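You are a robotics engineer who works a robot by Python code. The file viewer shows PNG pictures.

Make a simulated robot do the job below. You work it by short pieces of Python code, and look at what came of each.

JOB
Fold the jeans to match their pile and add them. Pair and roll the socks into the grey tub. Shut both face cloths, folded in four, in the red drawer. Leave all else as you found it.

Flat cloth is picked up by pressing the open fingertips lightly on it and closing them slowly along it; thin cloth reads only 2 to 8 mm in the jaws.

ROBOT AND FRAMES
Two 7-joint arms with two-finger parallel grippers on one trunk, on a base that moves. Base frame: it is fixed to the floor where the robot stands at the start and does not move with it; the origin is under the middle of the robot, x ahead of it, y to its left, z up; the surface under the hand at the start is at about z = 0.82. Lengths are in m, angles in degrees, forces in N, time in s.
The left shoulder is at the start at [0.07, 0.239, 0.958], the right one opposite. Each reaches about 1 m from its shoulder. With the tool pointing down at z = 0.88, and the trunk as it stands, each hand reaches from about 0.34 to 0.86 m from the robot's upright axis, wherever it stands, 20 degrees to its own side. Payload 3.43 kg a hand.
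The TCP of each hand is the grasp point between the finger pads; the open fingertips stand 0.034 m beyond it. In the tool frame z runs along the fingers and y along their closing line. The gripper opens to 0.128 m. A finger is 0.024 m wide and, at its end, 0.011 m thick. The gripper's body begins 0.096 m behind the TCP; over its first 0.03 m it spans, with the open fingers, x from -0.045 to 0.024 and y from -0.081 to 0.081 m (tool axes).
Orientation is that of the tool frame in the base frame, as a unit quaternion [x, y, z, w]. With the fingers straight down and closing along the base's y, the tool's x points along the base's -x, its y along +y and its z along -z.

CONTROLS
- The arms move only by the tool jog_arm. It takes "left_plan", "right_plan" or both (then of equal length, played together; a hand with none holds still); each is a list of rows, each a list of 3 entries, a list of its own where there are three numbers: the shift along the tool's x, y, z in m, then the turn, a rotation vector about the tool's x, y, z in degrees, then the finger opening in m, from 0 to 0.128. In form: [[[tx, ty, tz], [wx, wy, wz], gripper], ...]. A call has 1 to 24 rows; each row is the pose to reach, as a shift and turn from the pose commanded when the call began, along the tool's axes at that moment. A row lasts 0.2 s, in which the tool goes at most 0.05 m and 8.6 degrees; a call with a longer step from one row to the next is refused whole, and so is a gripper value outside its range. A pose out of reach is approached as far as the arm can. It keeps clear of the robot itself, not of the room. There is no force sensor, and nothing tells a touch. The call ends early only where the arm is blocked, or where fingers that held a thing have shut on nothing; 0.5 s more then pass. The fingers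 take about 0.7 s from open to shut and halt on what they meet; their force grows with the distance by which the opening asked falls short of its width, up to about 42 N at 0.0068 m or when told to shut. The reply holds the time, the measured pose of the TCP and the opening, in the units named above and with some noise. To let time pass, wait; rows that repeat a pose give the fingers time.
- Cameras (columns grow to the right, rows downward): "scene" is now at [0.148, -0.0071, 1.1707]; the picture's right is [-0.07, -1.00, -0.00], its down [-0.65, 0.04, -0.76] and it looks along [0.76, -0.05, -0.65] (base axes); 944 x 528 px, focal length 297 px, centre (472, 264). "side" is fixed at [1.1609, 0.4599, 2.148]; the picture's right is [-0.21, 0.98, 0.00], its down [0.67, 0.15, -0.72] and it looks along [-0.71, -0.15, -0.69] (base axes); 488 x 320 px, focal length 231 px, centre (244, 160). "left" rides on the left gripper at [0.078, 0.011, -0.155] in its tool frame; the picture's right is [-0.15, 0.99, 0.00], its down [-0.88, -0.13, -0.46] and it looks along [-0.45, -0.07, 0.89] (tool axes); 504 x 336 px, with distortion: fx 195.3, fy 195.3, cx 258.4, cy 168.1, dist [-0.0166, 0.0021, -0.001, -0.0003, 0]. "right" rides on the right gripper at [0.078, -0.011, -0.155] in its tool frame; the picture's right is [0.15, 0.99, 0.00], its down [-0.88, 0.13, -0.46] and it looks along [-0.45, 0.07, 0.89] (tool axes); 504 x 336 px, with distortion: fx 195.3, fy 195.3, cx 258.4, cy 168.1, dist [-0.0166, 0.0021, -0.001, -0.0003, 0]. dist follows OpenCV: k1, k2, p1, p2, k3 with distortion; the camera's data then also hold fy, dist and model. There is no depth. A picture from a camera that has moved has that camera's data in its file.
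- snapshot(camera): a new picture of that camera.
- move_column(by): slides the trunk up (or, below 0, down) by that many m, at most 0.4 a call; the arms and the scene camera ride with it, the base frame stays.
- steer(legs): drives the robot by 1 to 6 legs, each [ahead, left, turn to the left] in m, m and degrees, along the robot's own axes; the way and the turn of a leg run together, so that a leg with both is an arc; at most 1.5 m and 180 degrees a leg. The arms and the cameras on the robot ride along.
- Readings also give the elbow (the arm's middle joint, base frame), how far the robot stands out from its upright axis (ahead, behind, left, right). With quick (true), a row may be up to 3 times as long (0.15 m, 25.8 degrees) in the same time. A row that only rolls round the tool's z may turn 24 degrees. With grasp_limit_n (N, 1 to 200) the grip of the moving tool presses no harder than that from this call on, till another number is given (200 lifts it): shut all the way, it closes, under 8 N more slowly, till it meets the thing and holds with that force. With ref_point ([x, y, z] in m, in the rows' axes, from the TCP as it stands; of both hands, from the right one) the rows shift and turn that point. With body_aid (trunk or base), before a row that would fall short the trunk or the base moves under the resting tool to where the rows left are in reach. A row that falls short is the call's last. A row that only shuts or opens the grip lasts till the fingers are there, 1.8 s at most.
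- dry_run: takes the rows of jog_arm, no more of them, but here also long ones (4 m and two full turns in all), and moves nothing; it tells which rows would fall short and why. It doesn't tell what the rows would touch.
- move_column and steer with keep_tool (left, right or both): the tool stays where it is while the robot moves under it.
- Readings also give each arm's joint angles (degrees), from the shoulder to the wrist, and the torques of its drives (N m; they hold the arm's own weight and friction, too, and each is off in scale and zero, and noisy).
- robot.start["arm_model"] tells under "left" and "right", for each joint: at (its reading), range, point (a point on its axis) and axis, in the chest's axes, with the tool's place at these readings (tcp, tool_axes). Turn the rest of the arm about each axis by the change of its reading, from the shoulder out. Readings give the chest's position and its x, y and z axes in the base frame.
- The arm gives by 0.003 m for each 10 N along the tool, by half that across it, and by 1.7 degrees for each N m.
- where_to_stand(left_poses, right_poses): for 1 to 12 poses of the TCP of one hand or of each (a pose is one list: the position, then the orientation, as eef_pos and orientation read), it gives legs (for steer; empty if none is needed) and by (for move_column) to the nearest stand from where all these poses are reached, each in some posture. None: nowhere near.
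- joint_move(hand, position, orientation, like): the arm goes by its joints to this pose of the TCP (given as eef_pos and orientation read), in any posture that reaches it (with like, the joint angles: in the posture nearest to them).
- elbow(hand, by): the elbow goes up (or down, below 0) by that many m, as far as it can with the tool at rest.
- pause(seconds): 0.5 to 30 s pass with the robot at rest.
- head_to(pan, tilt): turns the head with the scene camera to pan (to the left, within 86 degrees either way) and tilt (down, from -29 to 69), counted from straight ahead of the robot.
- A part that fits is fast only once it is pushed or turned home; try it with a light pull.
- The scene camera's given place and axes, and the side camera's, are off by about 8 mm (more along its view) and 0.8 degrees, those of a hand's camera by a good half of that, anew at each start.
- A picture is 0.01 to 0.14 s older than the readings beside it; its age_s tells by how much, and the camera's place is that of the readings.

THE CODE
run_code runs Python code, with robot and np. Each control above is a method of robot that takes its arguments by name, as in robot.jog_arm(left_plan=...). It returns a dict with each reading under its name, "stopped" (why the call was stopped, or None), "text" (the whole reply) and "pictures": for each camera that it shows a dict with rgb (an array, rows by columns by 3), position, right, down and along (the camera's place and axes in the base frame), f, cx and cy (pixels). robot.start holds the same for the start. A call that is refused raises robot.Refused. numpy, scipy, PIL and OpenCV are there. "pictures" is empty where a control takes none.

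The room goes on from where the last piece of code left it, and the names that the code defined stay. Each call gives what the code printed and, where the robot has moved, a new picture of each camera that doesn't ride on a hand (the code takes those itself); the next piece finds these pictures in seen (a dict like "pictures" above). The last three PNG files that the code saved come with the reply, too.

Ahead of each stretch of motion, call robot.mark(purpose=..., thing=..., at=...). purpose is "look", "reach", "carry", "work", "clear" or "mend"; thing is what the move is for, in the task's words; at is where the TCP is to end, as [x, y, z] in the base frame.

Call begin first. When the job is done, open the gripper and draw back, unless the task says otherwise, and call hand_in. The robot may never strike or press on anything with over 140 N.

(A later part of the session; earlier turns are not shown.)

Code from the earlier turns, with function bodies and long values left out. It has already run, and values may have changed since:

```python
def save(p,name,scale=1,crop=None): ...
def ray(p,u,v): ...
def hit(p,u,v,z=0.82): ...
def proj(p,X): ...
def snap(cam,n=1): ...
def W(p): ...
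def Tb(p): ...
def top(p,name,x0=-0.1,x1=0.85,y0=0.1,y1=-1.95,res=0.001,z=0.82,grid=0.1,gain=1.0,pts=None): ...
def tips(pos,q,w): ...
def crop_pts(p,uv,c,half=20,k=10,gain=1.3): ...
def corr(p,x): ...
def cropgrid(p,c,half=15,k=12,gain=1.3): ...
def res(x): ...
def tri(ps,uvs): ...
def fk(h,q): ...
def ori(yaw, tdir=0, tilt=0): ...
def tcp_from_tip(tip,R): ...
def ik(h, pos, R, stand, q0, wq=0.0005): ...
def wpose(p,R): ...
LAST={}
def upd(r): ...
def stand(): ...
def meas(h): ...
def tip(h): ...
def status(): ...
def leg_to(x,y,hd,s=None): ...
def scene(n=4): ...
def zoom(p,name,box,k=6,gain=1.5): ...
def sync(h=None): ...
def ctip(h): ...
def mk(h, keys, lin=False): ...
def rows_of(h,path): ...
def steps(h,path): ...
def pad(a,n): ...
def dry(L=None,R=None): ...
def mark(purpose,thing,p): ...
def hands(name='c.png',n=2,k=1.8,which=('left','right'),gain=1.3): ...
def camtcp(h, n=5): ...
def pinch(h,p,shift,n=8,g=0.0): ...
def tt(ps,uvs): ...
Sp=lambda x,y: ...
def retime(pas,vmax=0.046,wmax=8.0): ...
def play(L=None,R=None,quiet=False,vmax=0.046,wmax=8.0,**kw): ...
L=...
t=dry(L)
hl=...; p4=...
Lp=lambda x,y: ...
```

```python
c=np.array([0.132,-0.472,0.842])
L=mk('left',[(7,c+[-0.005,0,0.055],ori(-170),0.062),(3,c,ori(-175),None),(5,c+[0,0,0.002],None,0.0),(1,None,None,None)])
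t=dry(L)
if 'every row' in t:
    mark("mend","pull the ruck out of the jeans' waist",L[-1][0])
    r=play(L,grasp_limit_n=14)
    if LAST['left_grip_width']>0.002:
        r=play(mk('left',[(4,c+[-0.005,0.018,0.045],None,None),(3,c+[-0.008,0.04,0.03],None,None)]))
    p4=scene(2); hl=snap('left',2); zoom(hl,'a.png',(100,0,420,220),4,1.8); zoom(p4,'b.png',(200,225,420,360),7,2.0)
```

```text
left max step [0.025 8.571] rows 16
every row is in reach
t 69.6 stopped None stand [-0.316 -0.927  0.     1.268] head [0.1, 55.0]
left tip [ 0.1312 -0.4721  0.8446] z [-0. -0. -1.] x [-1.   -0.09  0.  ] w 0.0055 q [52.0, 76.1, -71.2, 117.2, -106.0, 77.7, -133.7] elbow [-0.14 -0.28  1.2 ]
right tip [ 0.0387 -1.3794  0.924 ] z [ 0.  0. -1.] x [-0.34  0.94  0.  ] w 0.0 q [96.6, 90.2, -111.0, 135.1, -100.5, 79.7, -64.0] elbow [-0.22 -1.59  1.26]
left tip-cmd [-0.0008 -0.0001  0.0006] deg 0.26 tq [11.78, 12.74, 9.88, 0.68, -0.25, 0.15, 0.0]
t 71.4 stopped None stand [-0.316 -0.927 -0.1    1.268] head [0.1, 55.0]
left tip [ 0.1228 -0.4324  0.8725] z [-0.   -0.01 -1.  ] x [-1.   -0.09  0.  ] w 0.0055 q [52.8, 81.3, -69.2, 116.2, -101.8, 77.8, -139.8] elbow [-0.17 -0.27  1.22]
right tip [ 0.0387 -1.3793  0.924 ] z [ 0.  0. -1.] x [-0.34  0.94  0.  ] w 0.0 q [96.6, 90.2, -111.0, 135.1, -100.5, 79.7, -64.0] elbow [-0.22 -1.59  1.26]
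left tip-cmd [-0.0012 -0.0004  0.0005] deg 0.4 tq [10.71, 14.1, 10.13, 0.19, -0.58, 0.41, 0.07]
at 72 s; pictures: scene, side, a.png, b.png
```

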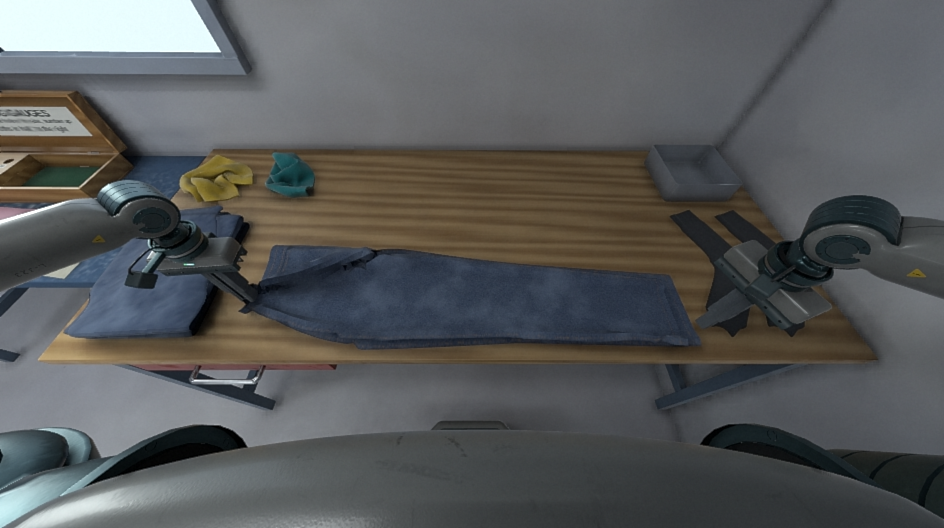

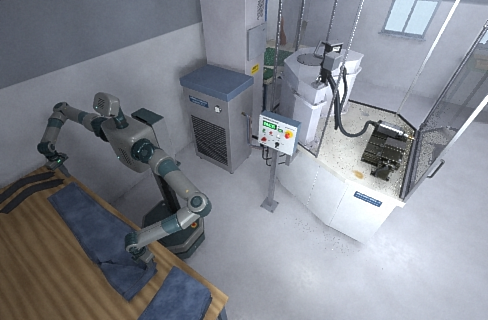

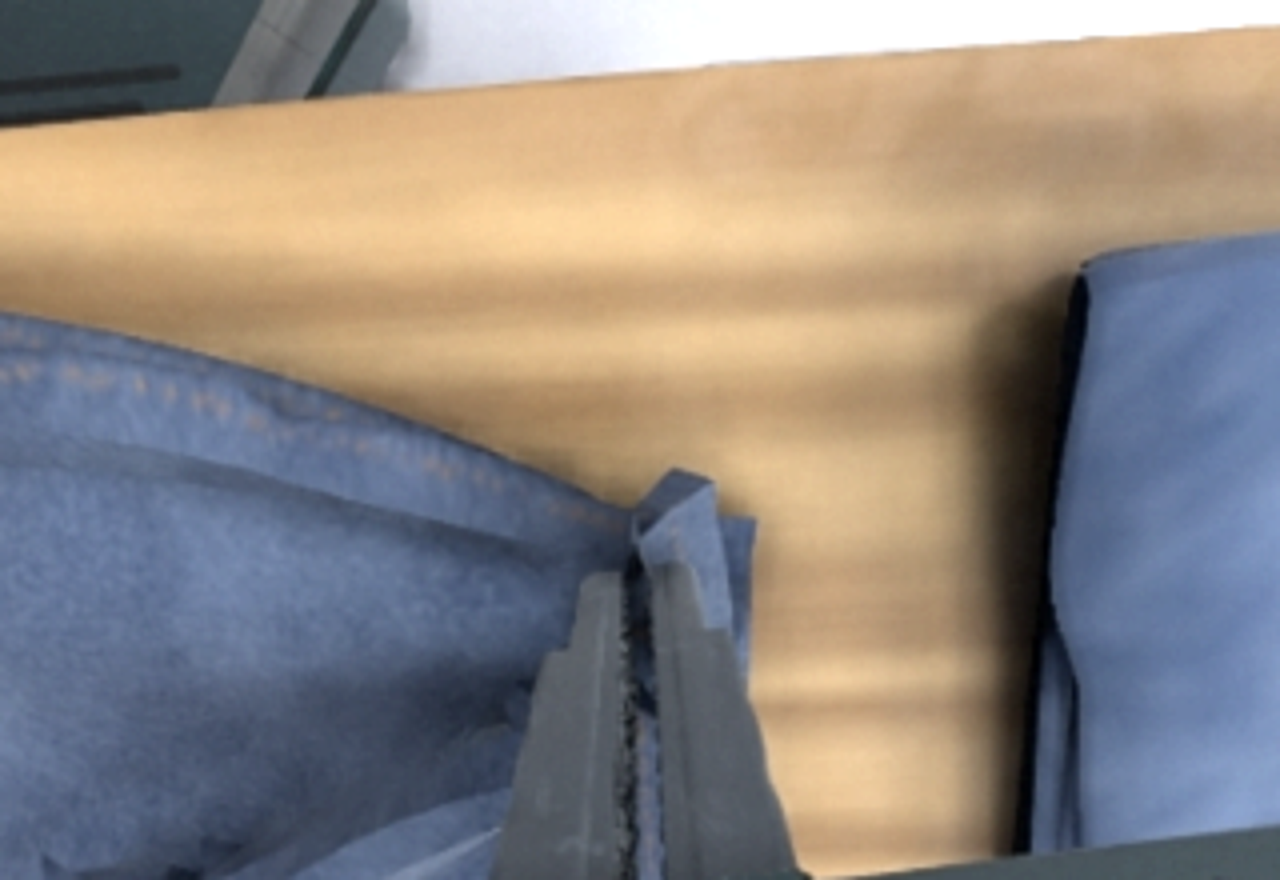

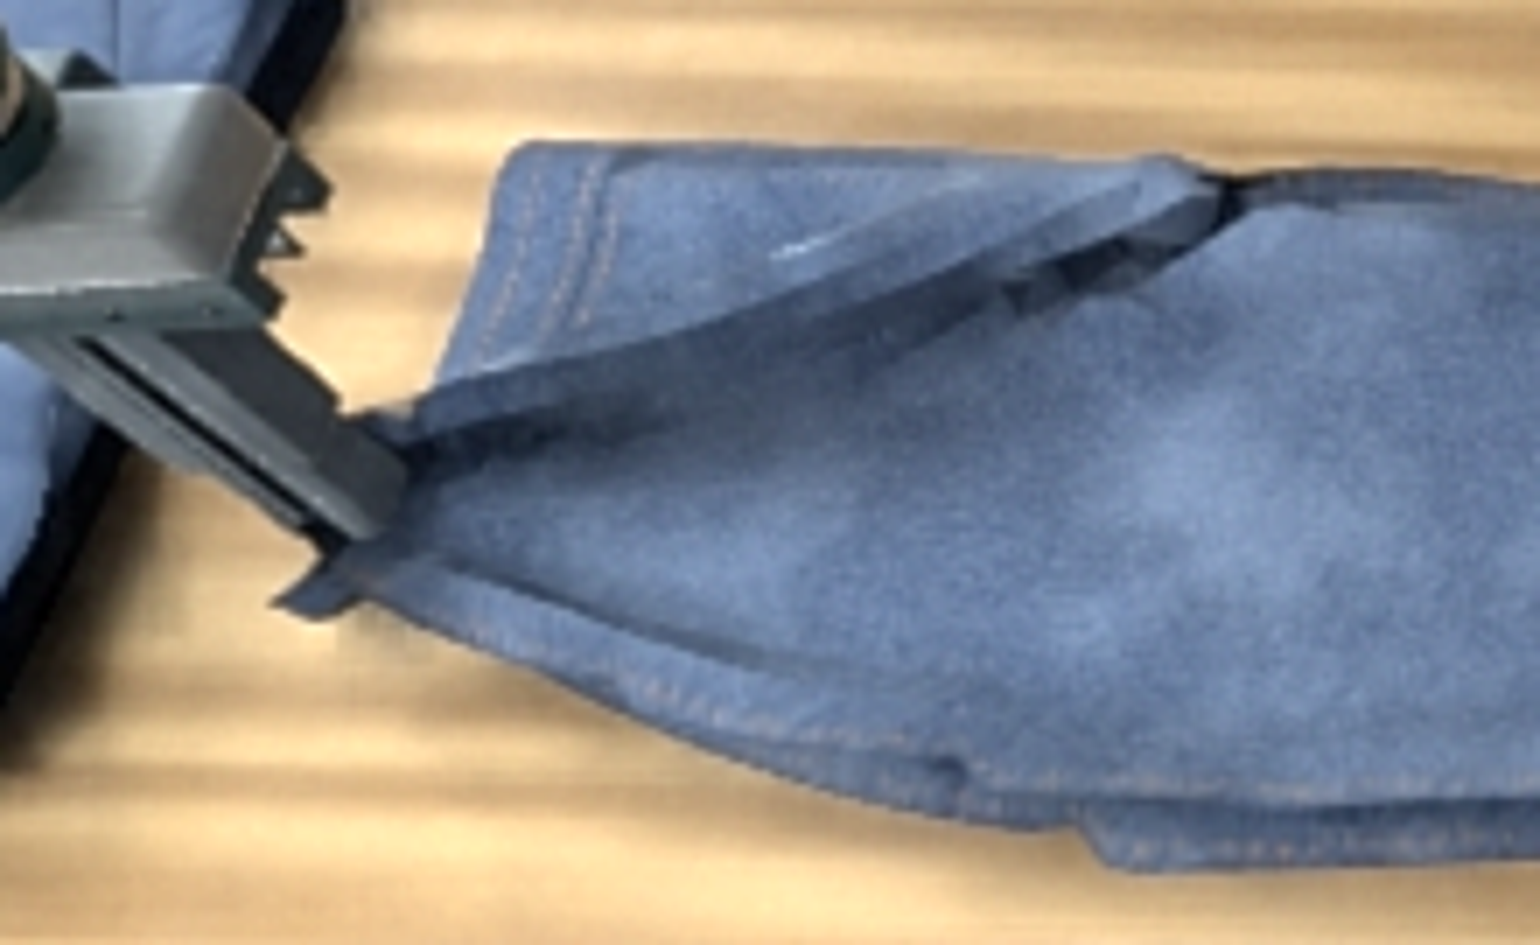

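```python
mark("mend","set the jeans' waist corner down",[0.135,-0.45,0.88])
L=mk('left',[(3,[0.135,-0.447,0.847],None,None),(2,[0.135,-0.447,0.847],None,0.045),(4,[0.14,-0.43,0.96],ori(-150),0.045)])
r=play(L,grasp_limit_n=200)
p4=scene(5); hl=snap('left',4); top(p4,'a.png',x0=-0.05,x1=0.45,y0=-0.3,y1=-1.55,z=0.833,gain=1.8,res=0.0008); zoom(p4,'b.png',(220,225,440,360),7,2.0); zoom(hl,'c.png',(0,0,420,220),3,1.8)
```

```text
t 79.1 stopped None stand [-0.316 -0.927  0.     1.268] head [0.1, 55.0]
left tip [ 0.1384 -0.4295  0.9606] z [ 0.01  0.   -1.  ] x [-0.86 -0.5  -0.01] w 0.0456 q [59.2, 81.5, -61.7, 116.9, -95.1, 89.7, -115.6] elbow [-0.16 -0.27  1.24]
right tip [ 0.0386 -1.3792  0.924 ] z [ 0.  0. -1.] x [-0.34  0.94  0.  ] w 0.0 q [96.6, 90.2, -111.0, 135.1, -100.5, 79.7, -64.0] elbow [-0.22 -1.59  1.26]
left tip-cmd [-0.0016  0.0005  0.0006] deg 0.42 tq [11.95, 9.69, 10.87, -0.41, -0.04, 0.08, 0.04]
at 79 s; pictures: scene, side, a.png, b.png, c.png
```

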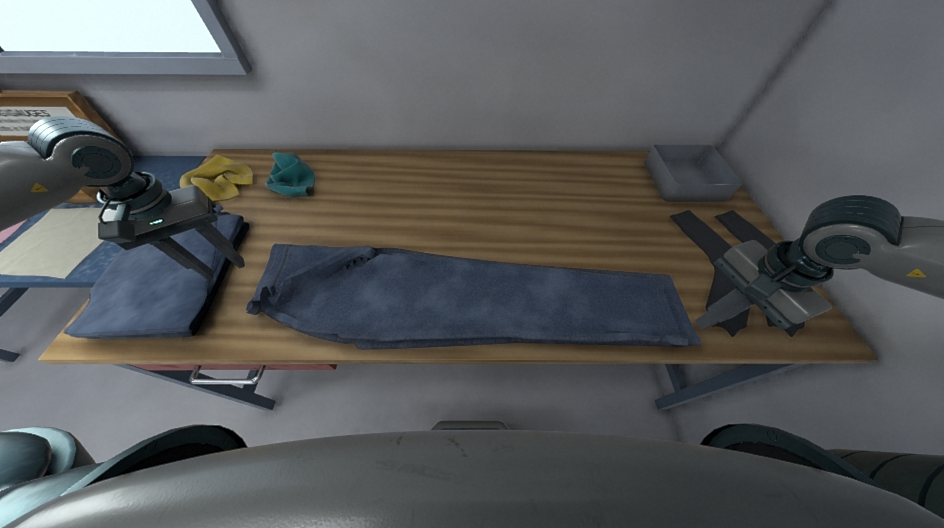

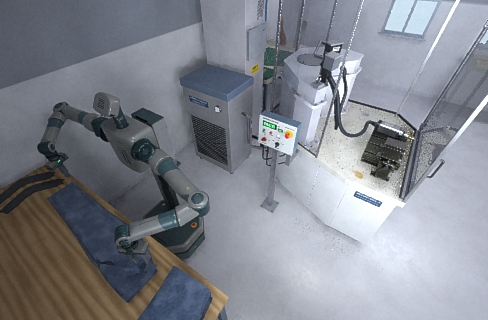

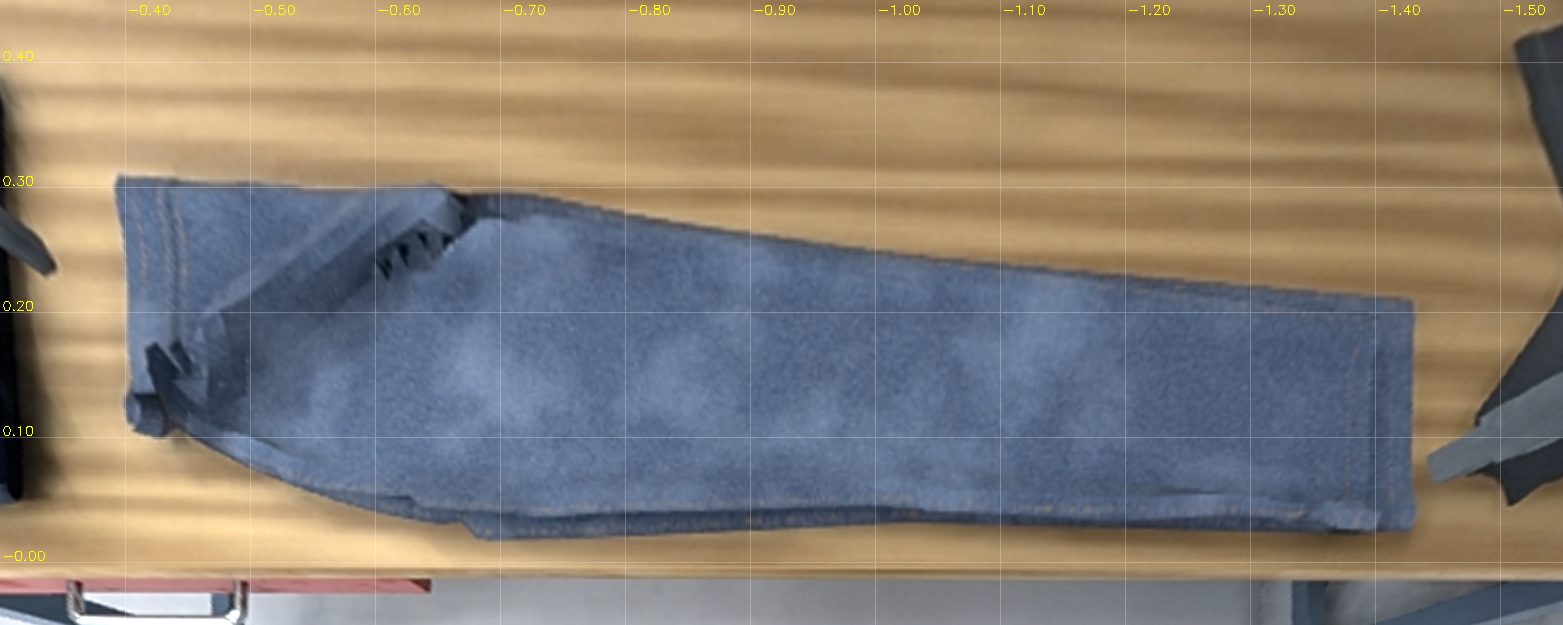

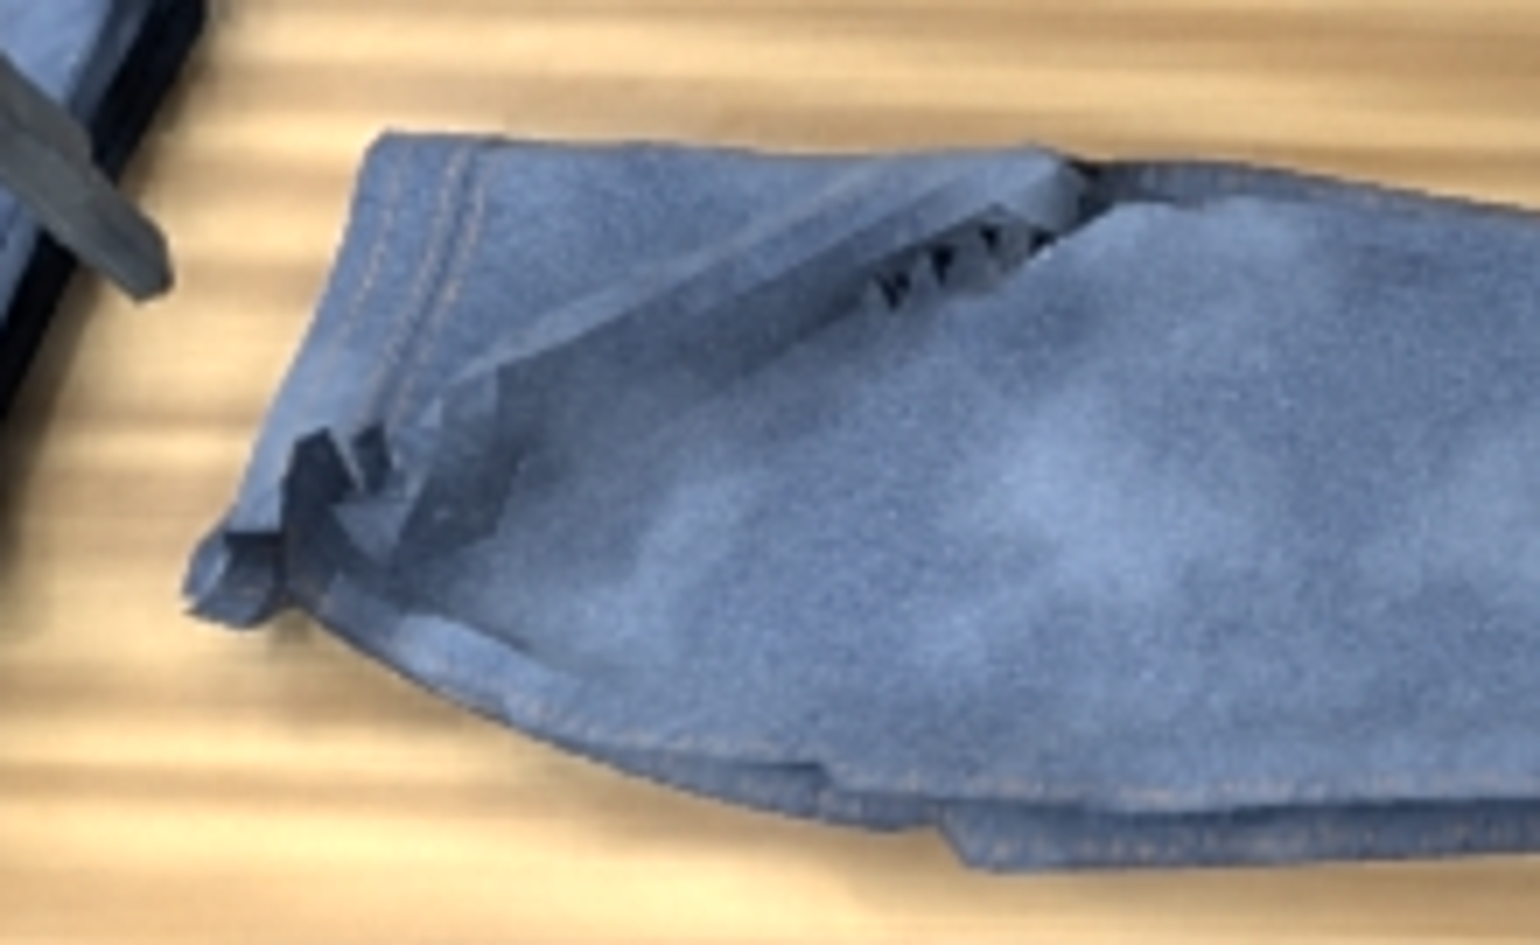

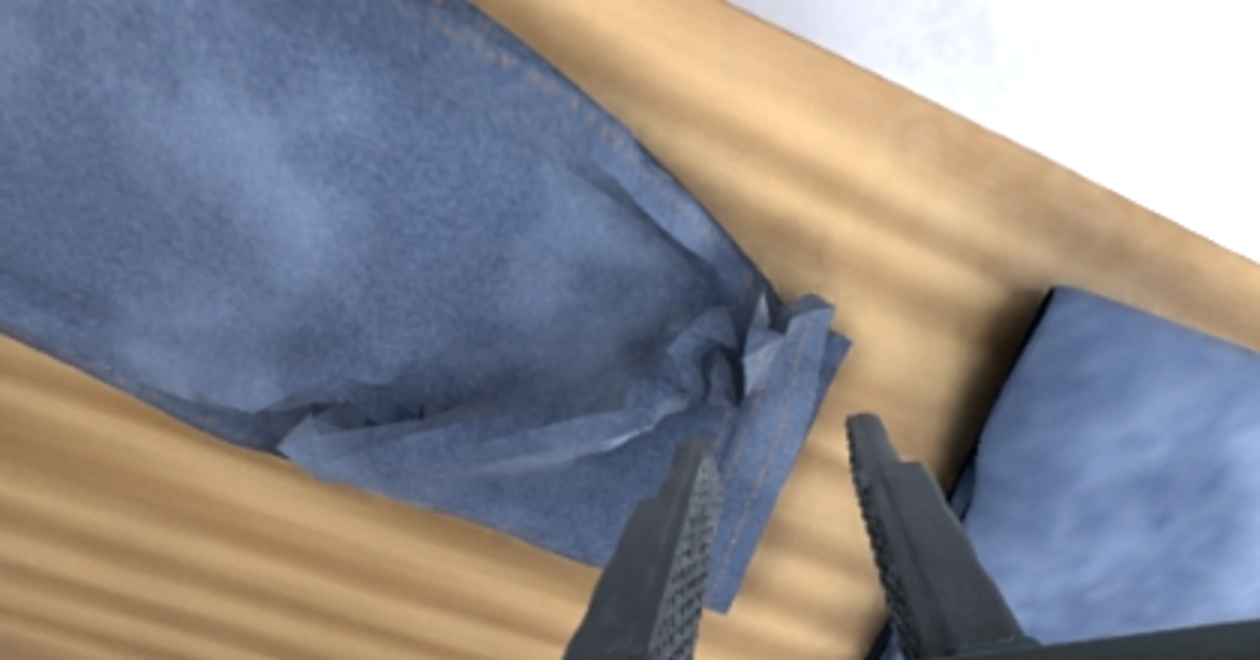

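```python
sync()
L=mk('left',[(8,[0.185,-0.414,0.87],ori(-90),0.10),(3,[0.185,-0.414,0.8245],None,None),(6,None,None,None)])
R=mk('right',[(8,[0.122,-1.325,0.87],ori(90),0.08),(3,[0.122,-1.325,0.8265],None,None),(1,None,None,None),(5,[0.124,-1.362,0.8265],None,None)])
t=dry(L,R)
if 'every row' in t:
    mark("mend","draw the jeans' upper leg straight",R[-1][0])
    r=play(L,R); p4=scene(3); top(p4,'a.png',x0=-0.05,x1=0.45,y0=-0.3,y1=-1.55,z=0.833,gain=1.8,res=0.0008); hp=hands(n=2,gain=1.6)
```

```text
left max step [0.019 7.475] rows 17
right max step [0.021 2.497] rows 17
every row is in reach
t 83.0 stopped None stand [-0.316 -0.927  0.     1.268] head [0.1, 55.0]
left tip [ 0.1854 -0.4146  0.8273] z [-0. -0. -1.] x [-0.01 -1.    0.  ] w 0.0994 q [51.5, 72.7, -68.3, 101.5, -103.7, 77.3, -62.1] elbow [-0.12 -0.29  1.18]
right tip [ 0.1235 -1.3624  0.8269] z [-0. -0. -1.] x [ 0.  1. -0.] w 0.08 q [89.2, 73.4, -118.7, 119.0, -105.7, 64.9, -40.6] elbow [-0.1  -1.57  1.25]
left tip-cmd [ 0.0004 -0.0006  0.0028] deg 0.39 tq [11.21, 10.38, 8.03, 0.5, -0.19, -0.1, 0.06]
right tip-cmd [-0.0005 -0.0004  0.0004] deg 0.28 tq [12.58, 0.86, 6.92, 0.56, -0.38, 0.34, 0.02]
at 83 s; pictures: scene, side, a.png, c.png
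```

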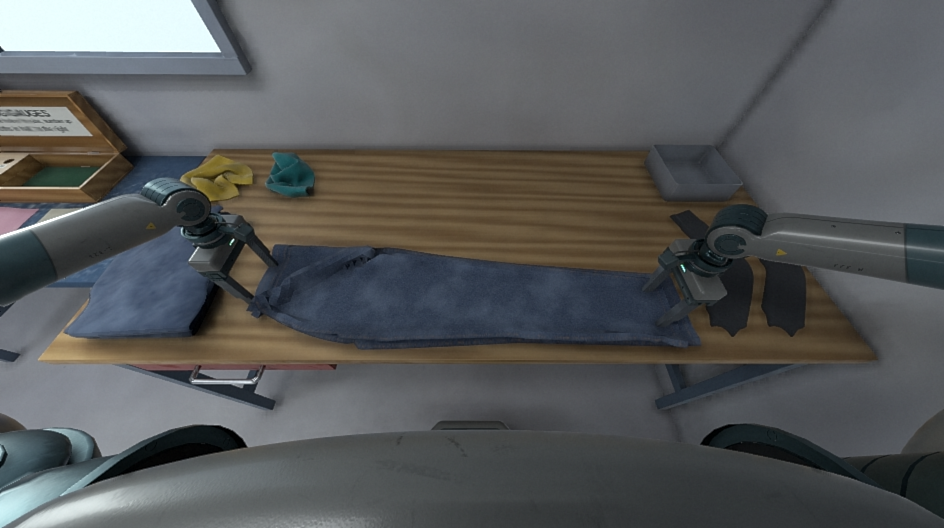

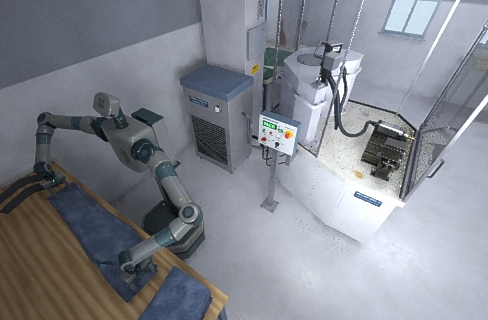

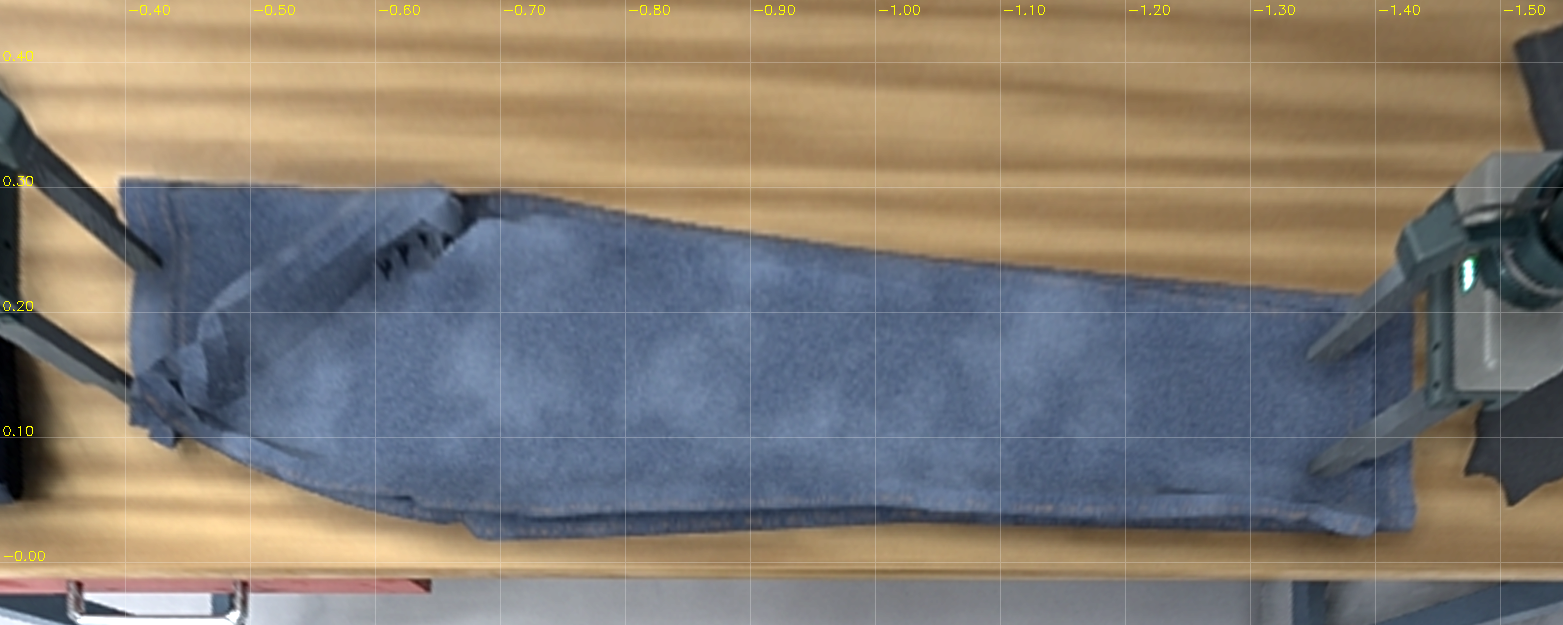

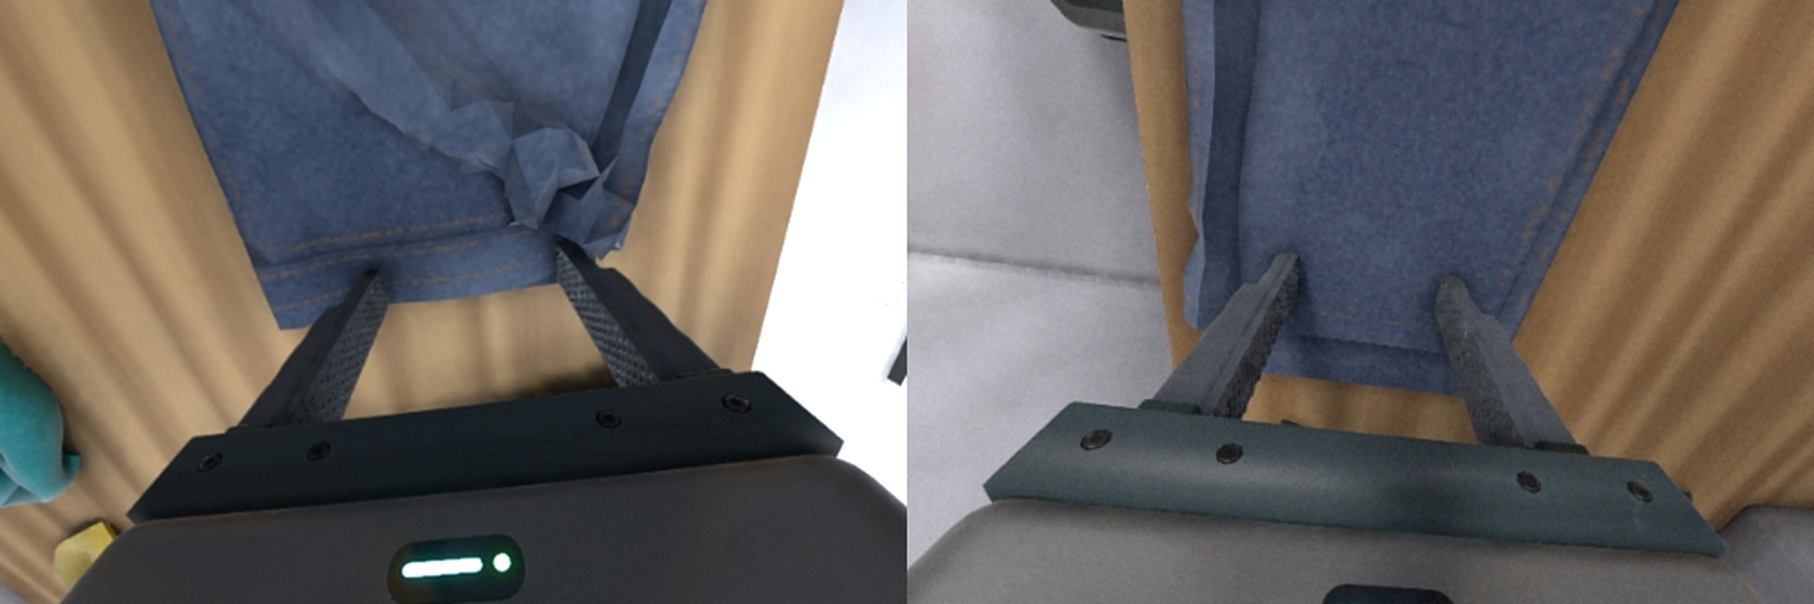

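```python
mark("mend","draw the jeans' upper leg straight",[0.124,-1.392,0.856])
R=mk('right',[(2,[0.124,-1.362,0.822],None,None),(5,[0.126,-1.392,0.822],None,None)],lin=True)
r=play(None,R); p4=scene(3); top(p4,'a.png',x0=-0.05,x1=0.45,y0=-0.3,y1=-1.55,z=0.833,gain=1.8,res=0.0008); hp=hands(n=2,gain=1.6)
```

```text
t 84.9 stopped None stand [-0.316 -0.927  0.     1.268] head [0.1, 55.0]
left tip [ 0.1854 -0.4145  0.8271] z [-0. -0. -1.] x [-0.01 -1.    0.  ] w 0.0994 q [51.5, 72.6, -68.3, 101.5, -103.6, 77.3, -62.2] elbow [-0.12 -0.29  1.18]
right tip [ 0.1261 -1.39    0.8251] z [-0.  0. -1.] x [0. 1. 0.] w 0.08 q [88.8, 75.8, -118.0, 115.8, -103.8, 64.0, -46.7] elbow [-0.11 -1.57  1.25]
right tip-cmd [0.0001 0.002  0.0031] deg 0.3 tq [10.26, 3.36, 5.39, -1.34, -0.98, 1.13, -0.01]
at 85 s; pictures: scene, side, a.png, c.png
```

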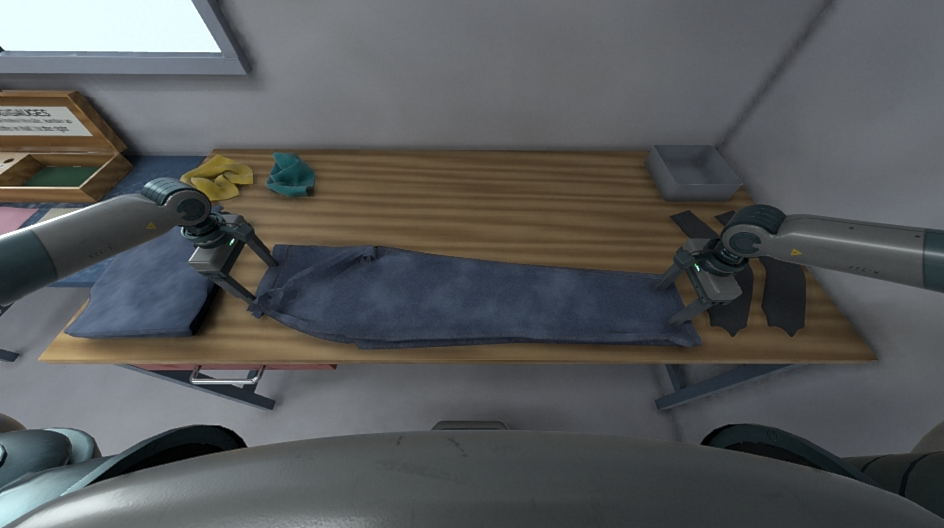

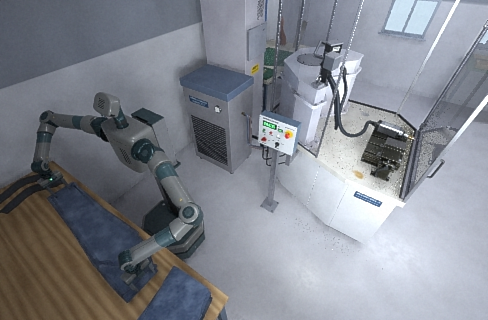

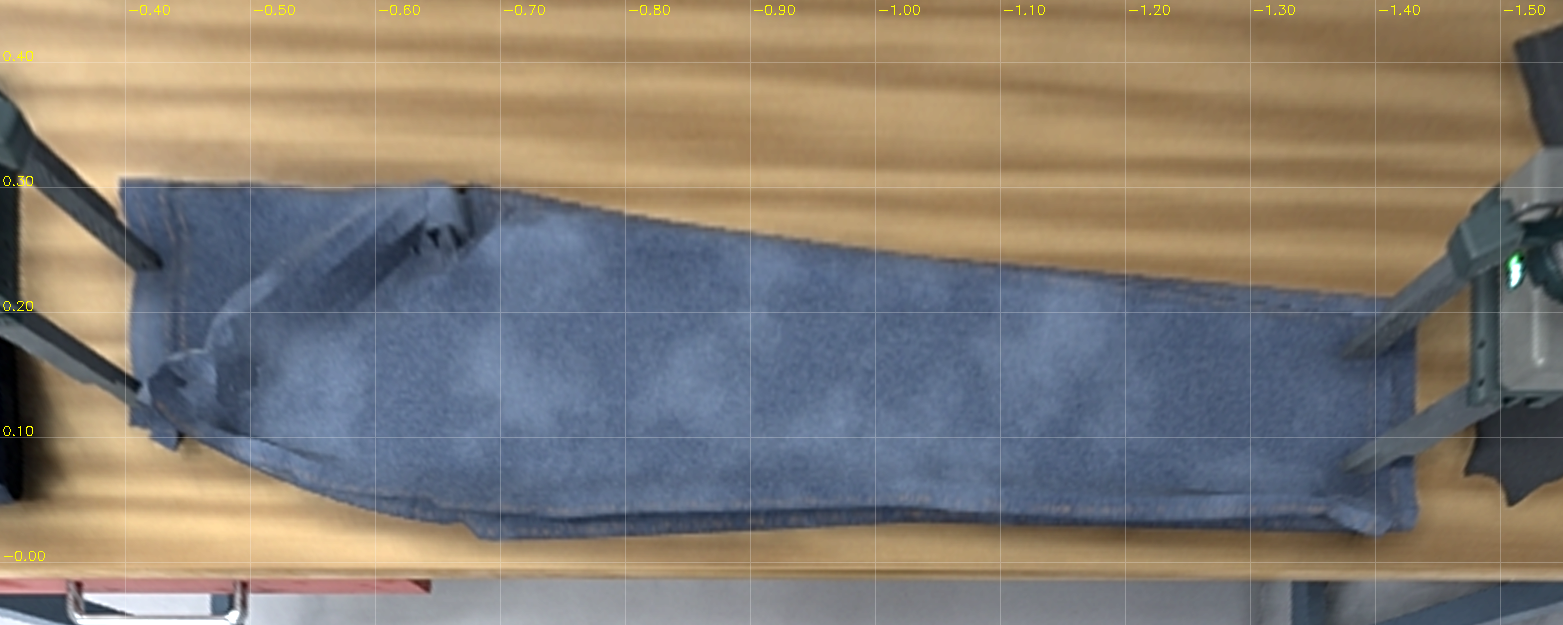

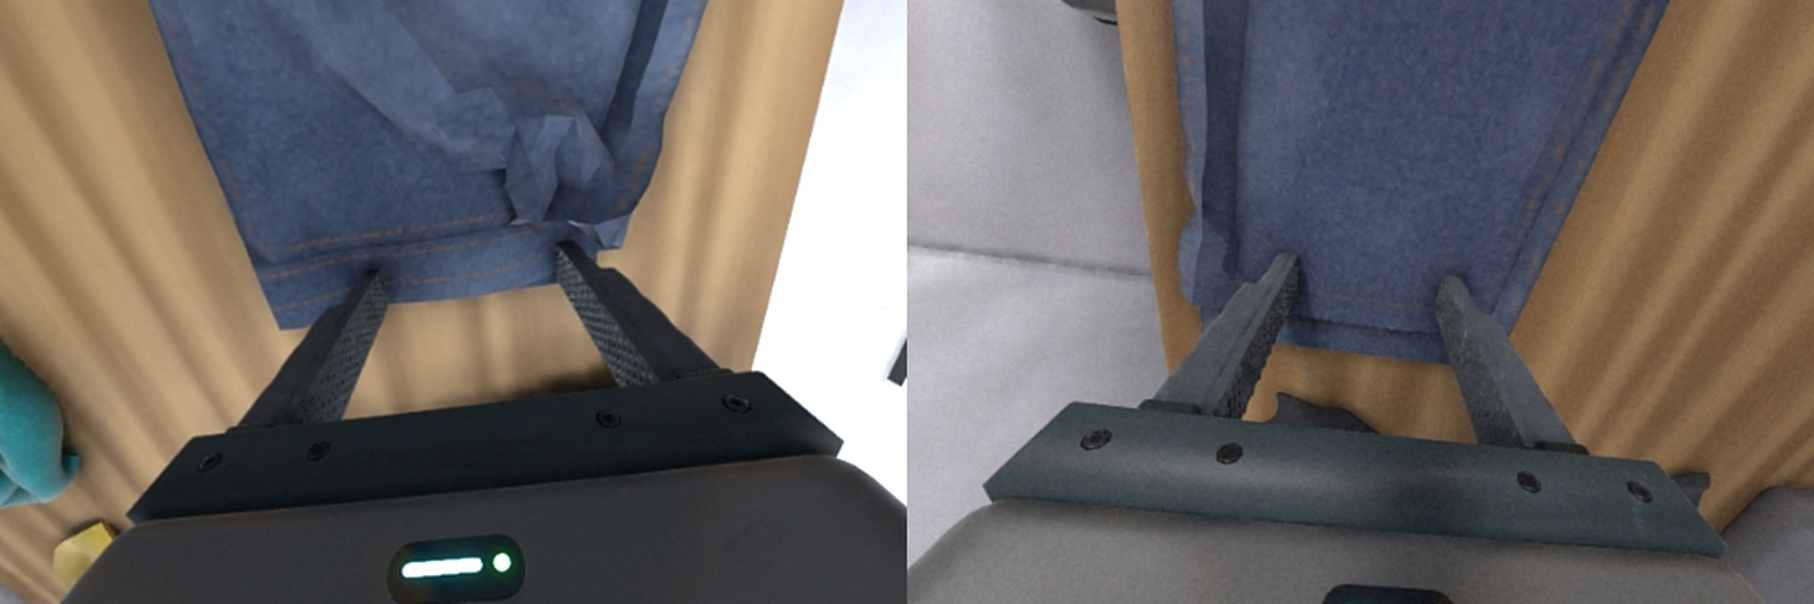

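```python
mark("mend","draw the jeans' upper leg straight",[0.126,-1.416,0.853])
R=mk('right',[(2,[0.126,-1.392,0.8185],None,None),(5,[0.128,-1.418,0.8185],None,None)],lin=True)
L=mk('left',[(2,[0.185,-0.414,0.822],None,None)])
r=play(L,R); p4=scene(3); top(p4,'a.png',x0=-0.05,x1=0.45,y0=-0.3,y1=-1.55,z=0.833,gain=1.8,res=0.0008); hp=hands(n=2,gain=1.6)
```

```text
t 86.8 stopped None stand [-0.316 -0.927  0.     1.268] head [0.1, 55.0]
left tip [ 0.1853 -0.4146  0.8267] z [-0.   -0.01 -1.  ] x [-0.01 -1.    0.01] w 0.0994 q [51.4, 72.6, -68.2, 101.4, -103.5, 77.1, -62.2] elbow [-0.12 -0.29  1.18]
right tip [ 0.1286 -1.4135  0.8248] z [-0.    0.01 -1.  ] x [0.   1.   0.01] w 0.08 q [88.5, 77.4, -117.3, 112.8, -101.9, 63.5, -51.7] elbow [-0.13 -1.58  1.25]
left tip-cmd [ 0.0003 -0.0006  0.0047] deg 0.6 tq [9.2, 11.34, 5.98, -0.35, -0.57, 0.26, 0.06]
right tip-cmd [0.0006 0.0045 0.0063] deg 0.41 tq [8.42, 4.52, 4.17, -3.66, -1.56, 1.34, -0.03]
at 87 s; pictures: scene, side, a.png, c.png
```

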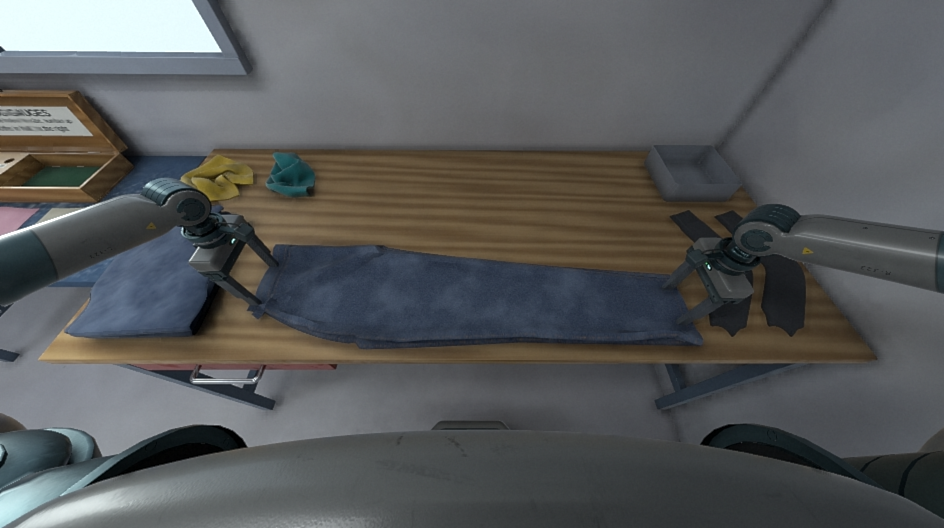

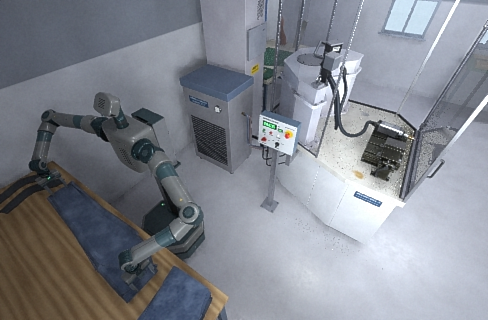

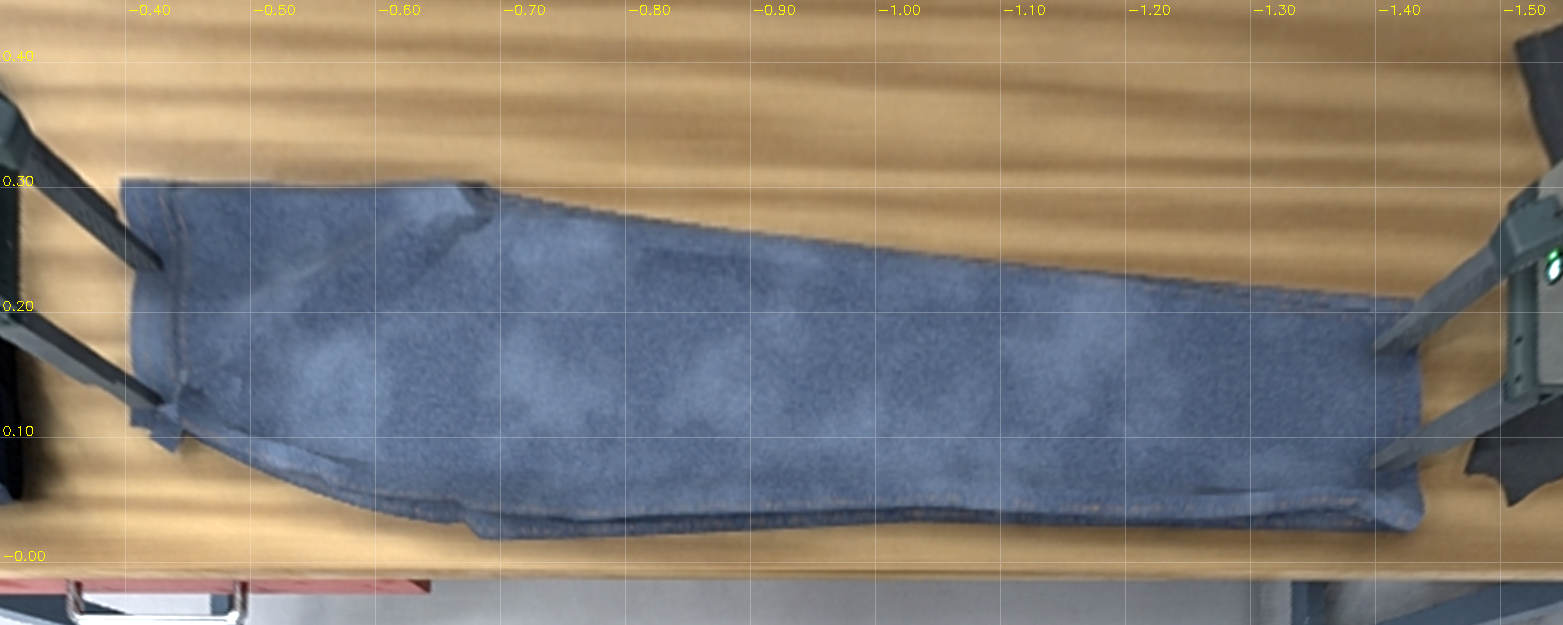

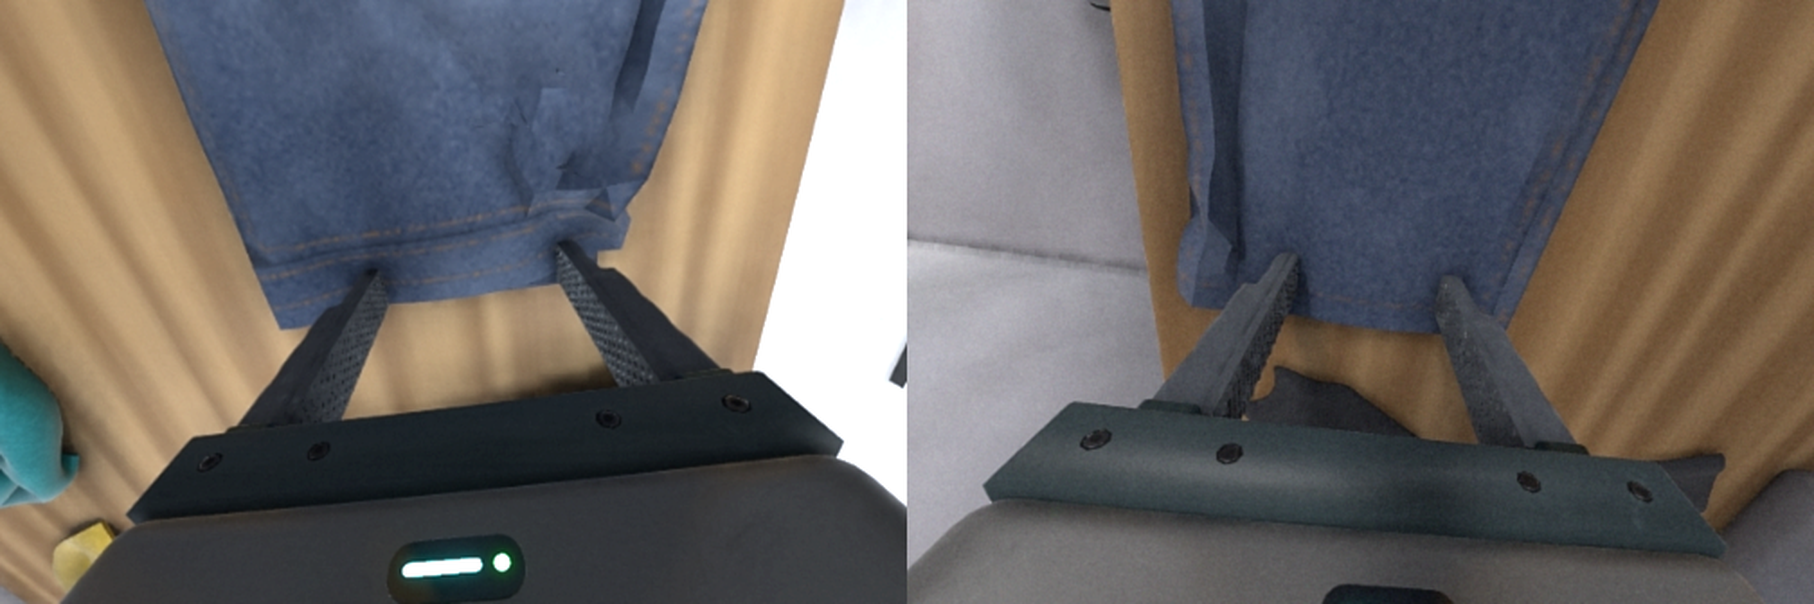

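```python
ZT=0.8196
def edge_pinch(h,inner,outdir,yaw,w0,dz,press=0.003,n=8,wend=0.008,maxtilt=16):
    # inner: xy of the inner pad; outdir: azimuth from inner pad to the edge; dz: pressed thickness under the inner tip
    o=np.array([np.cos(np.radians(outdir)),np.sin(np.radians(outdir)),0]); out=[]
    for i,w in enumerate(np.linspace(w0,wend,n+1)):
        th=min(np.degrees(np.arcsin(min(dz/(w+0.011),0.9))),maxtilt); s=np.sin(np.radians(th))
        M=np.array([inner[0],inner[1],ZT+dz-w/2*s-press])+o*w/2*np.cos(np.radians(th))
        out.append((M,ori(yaw,outdir+180,th),w if i<n else 0.0))
    return out
EP=edge_pinch('right',[0.12,-1.388],-90,180,0.06,0.005)
M0,R0,w0=EP[0]
R=mk('right',[(2,ctip('right')+[0,0,0.03],None,None),(10,M0+[0,0,0.025],R0,w0),(3,M0,None,None)])
L=mk('left',[(2,ctip('left')+[0,0,0.035],None,None),(12,[0.20,-0.40,0.92],ori(-180),0.06)])
t=dry(L,R)
if 'every row' in t:
    mark("reach","the jeans' hems",R[-1][0])
    r=play(L,R); p4=scene(3); top(p4,'a.png',x0=-0.05,x1=0.45,y0=-0.3,y1=-1.55,z=0.833,gain=1.8,res=0.0008); hp=hands(n=2,gain=1.6)
```

```text
left max step [0.02 7.5 ] rows 15
right max step [0.019 9.007] rows 15
every row is in reach
t 90.5 stopped None stand [-0.316 -0.927 -0.1    1.268] head [0.1, 55.0]
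left tip [ 0.2004 -0.4003  0.92  ] z [-0.01  0.   -1.  ] x [-1.    0.    0.01] w 0.0597 q [61.8, 74.5, -66.9, 102.0, -97.9, 87.8, -153.9] elbow [-0.12 -0.28  1.21]
right tip [ 0.1203 -1.4182  0.8224] z [ 0.    0.07 -1.  ] x [-1.  0. -0.] w 0.0601 q [91.7, 79.6, -121.4, 112.0, -98.0, 60.1, -146.4] elbow [-0.14 -1.58  1.25]
left tip-cmd [ 0.0004 -0.0003  0.    ] deg 0.52 tq [13.99, 9.78, 10.81, 0.69, -0.1, -0.1, 0.11]
right tip-cmd [ 0.0003 -0.0003  0.0029] deg 0.11 tq [8.32, -1.51, 5.72, 0.79, 0.01, -0.15, -0.06]
at 90 s; pictures: scene, side, a.png, c.png
```

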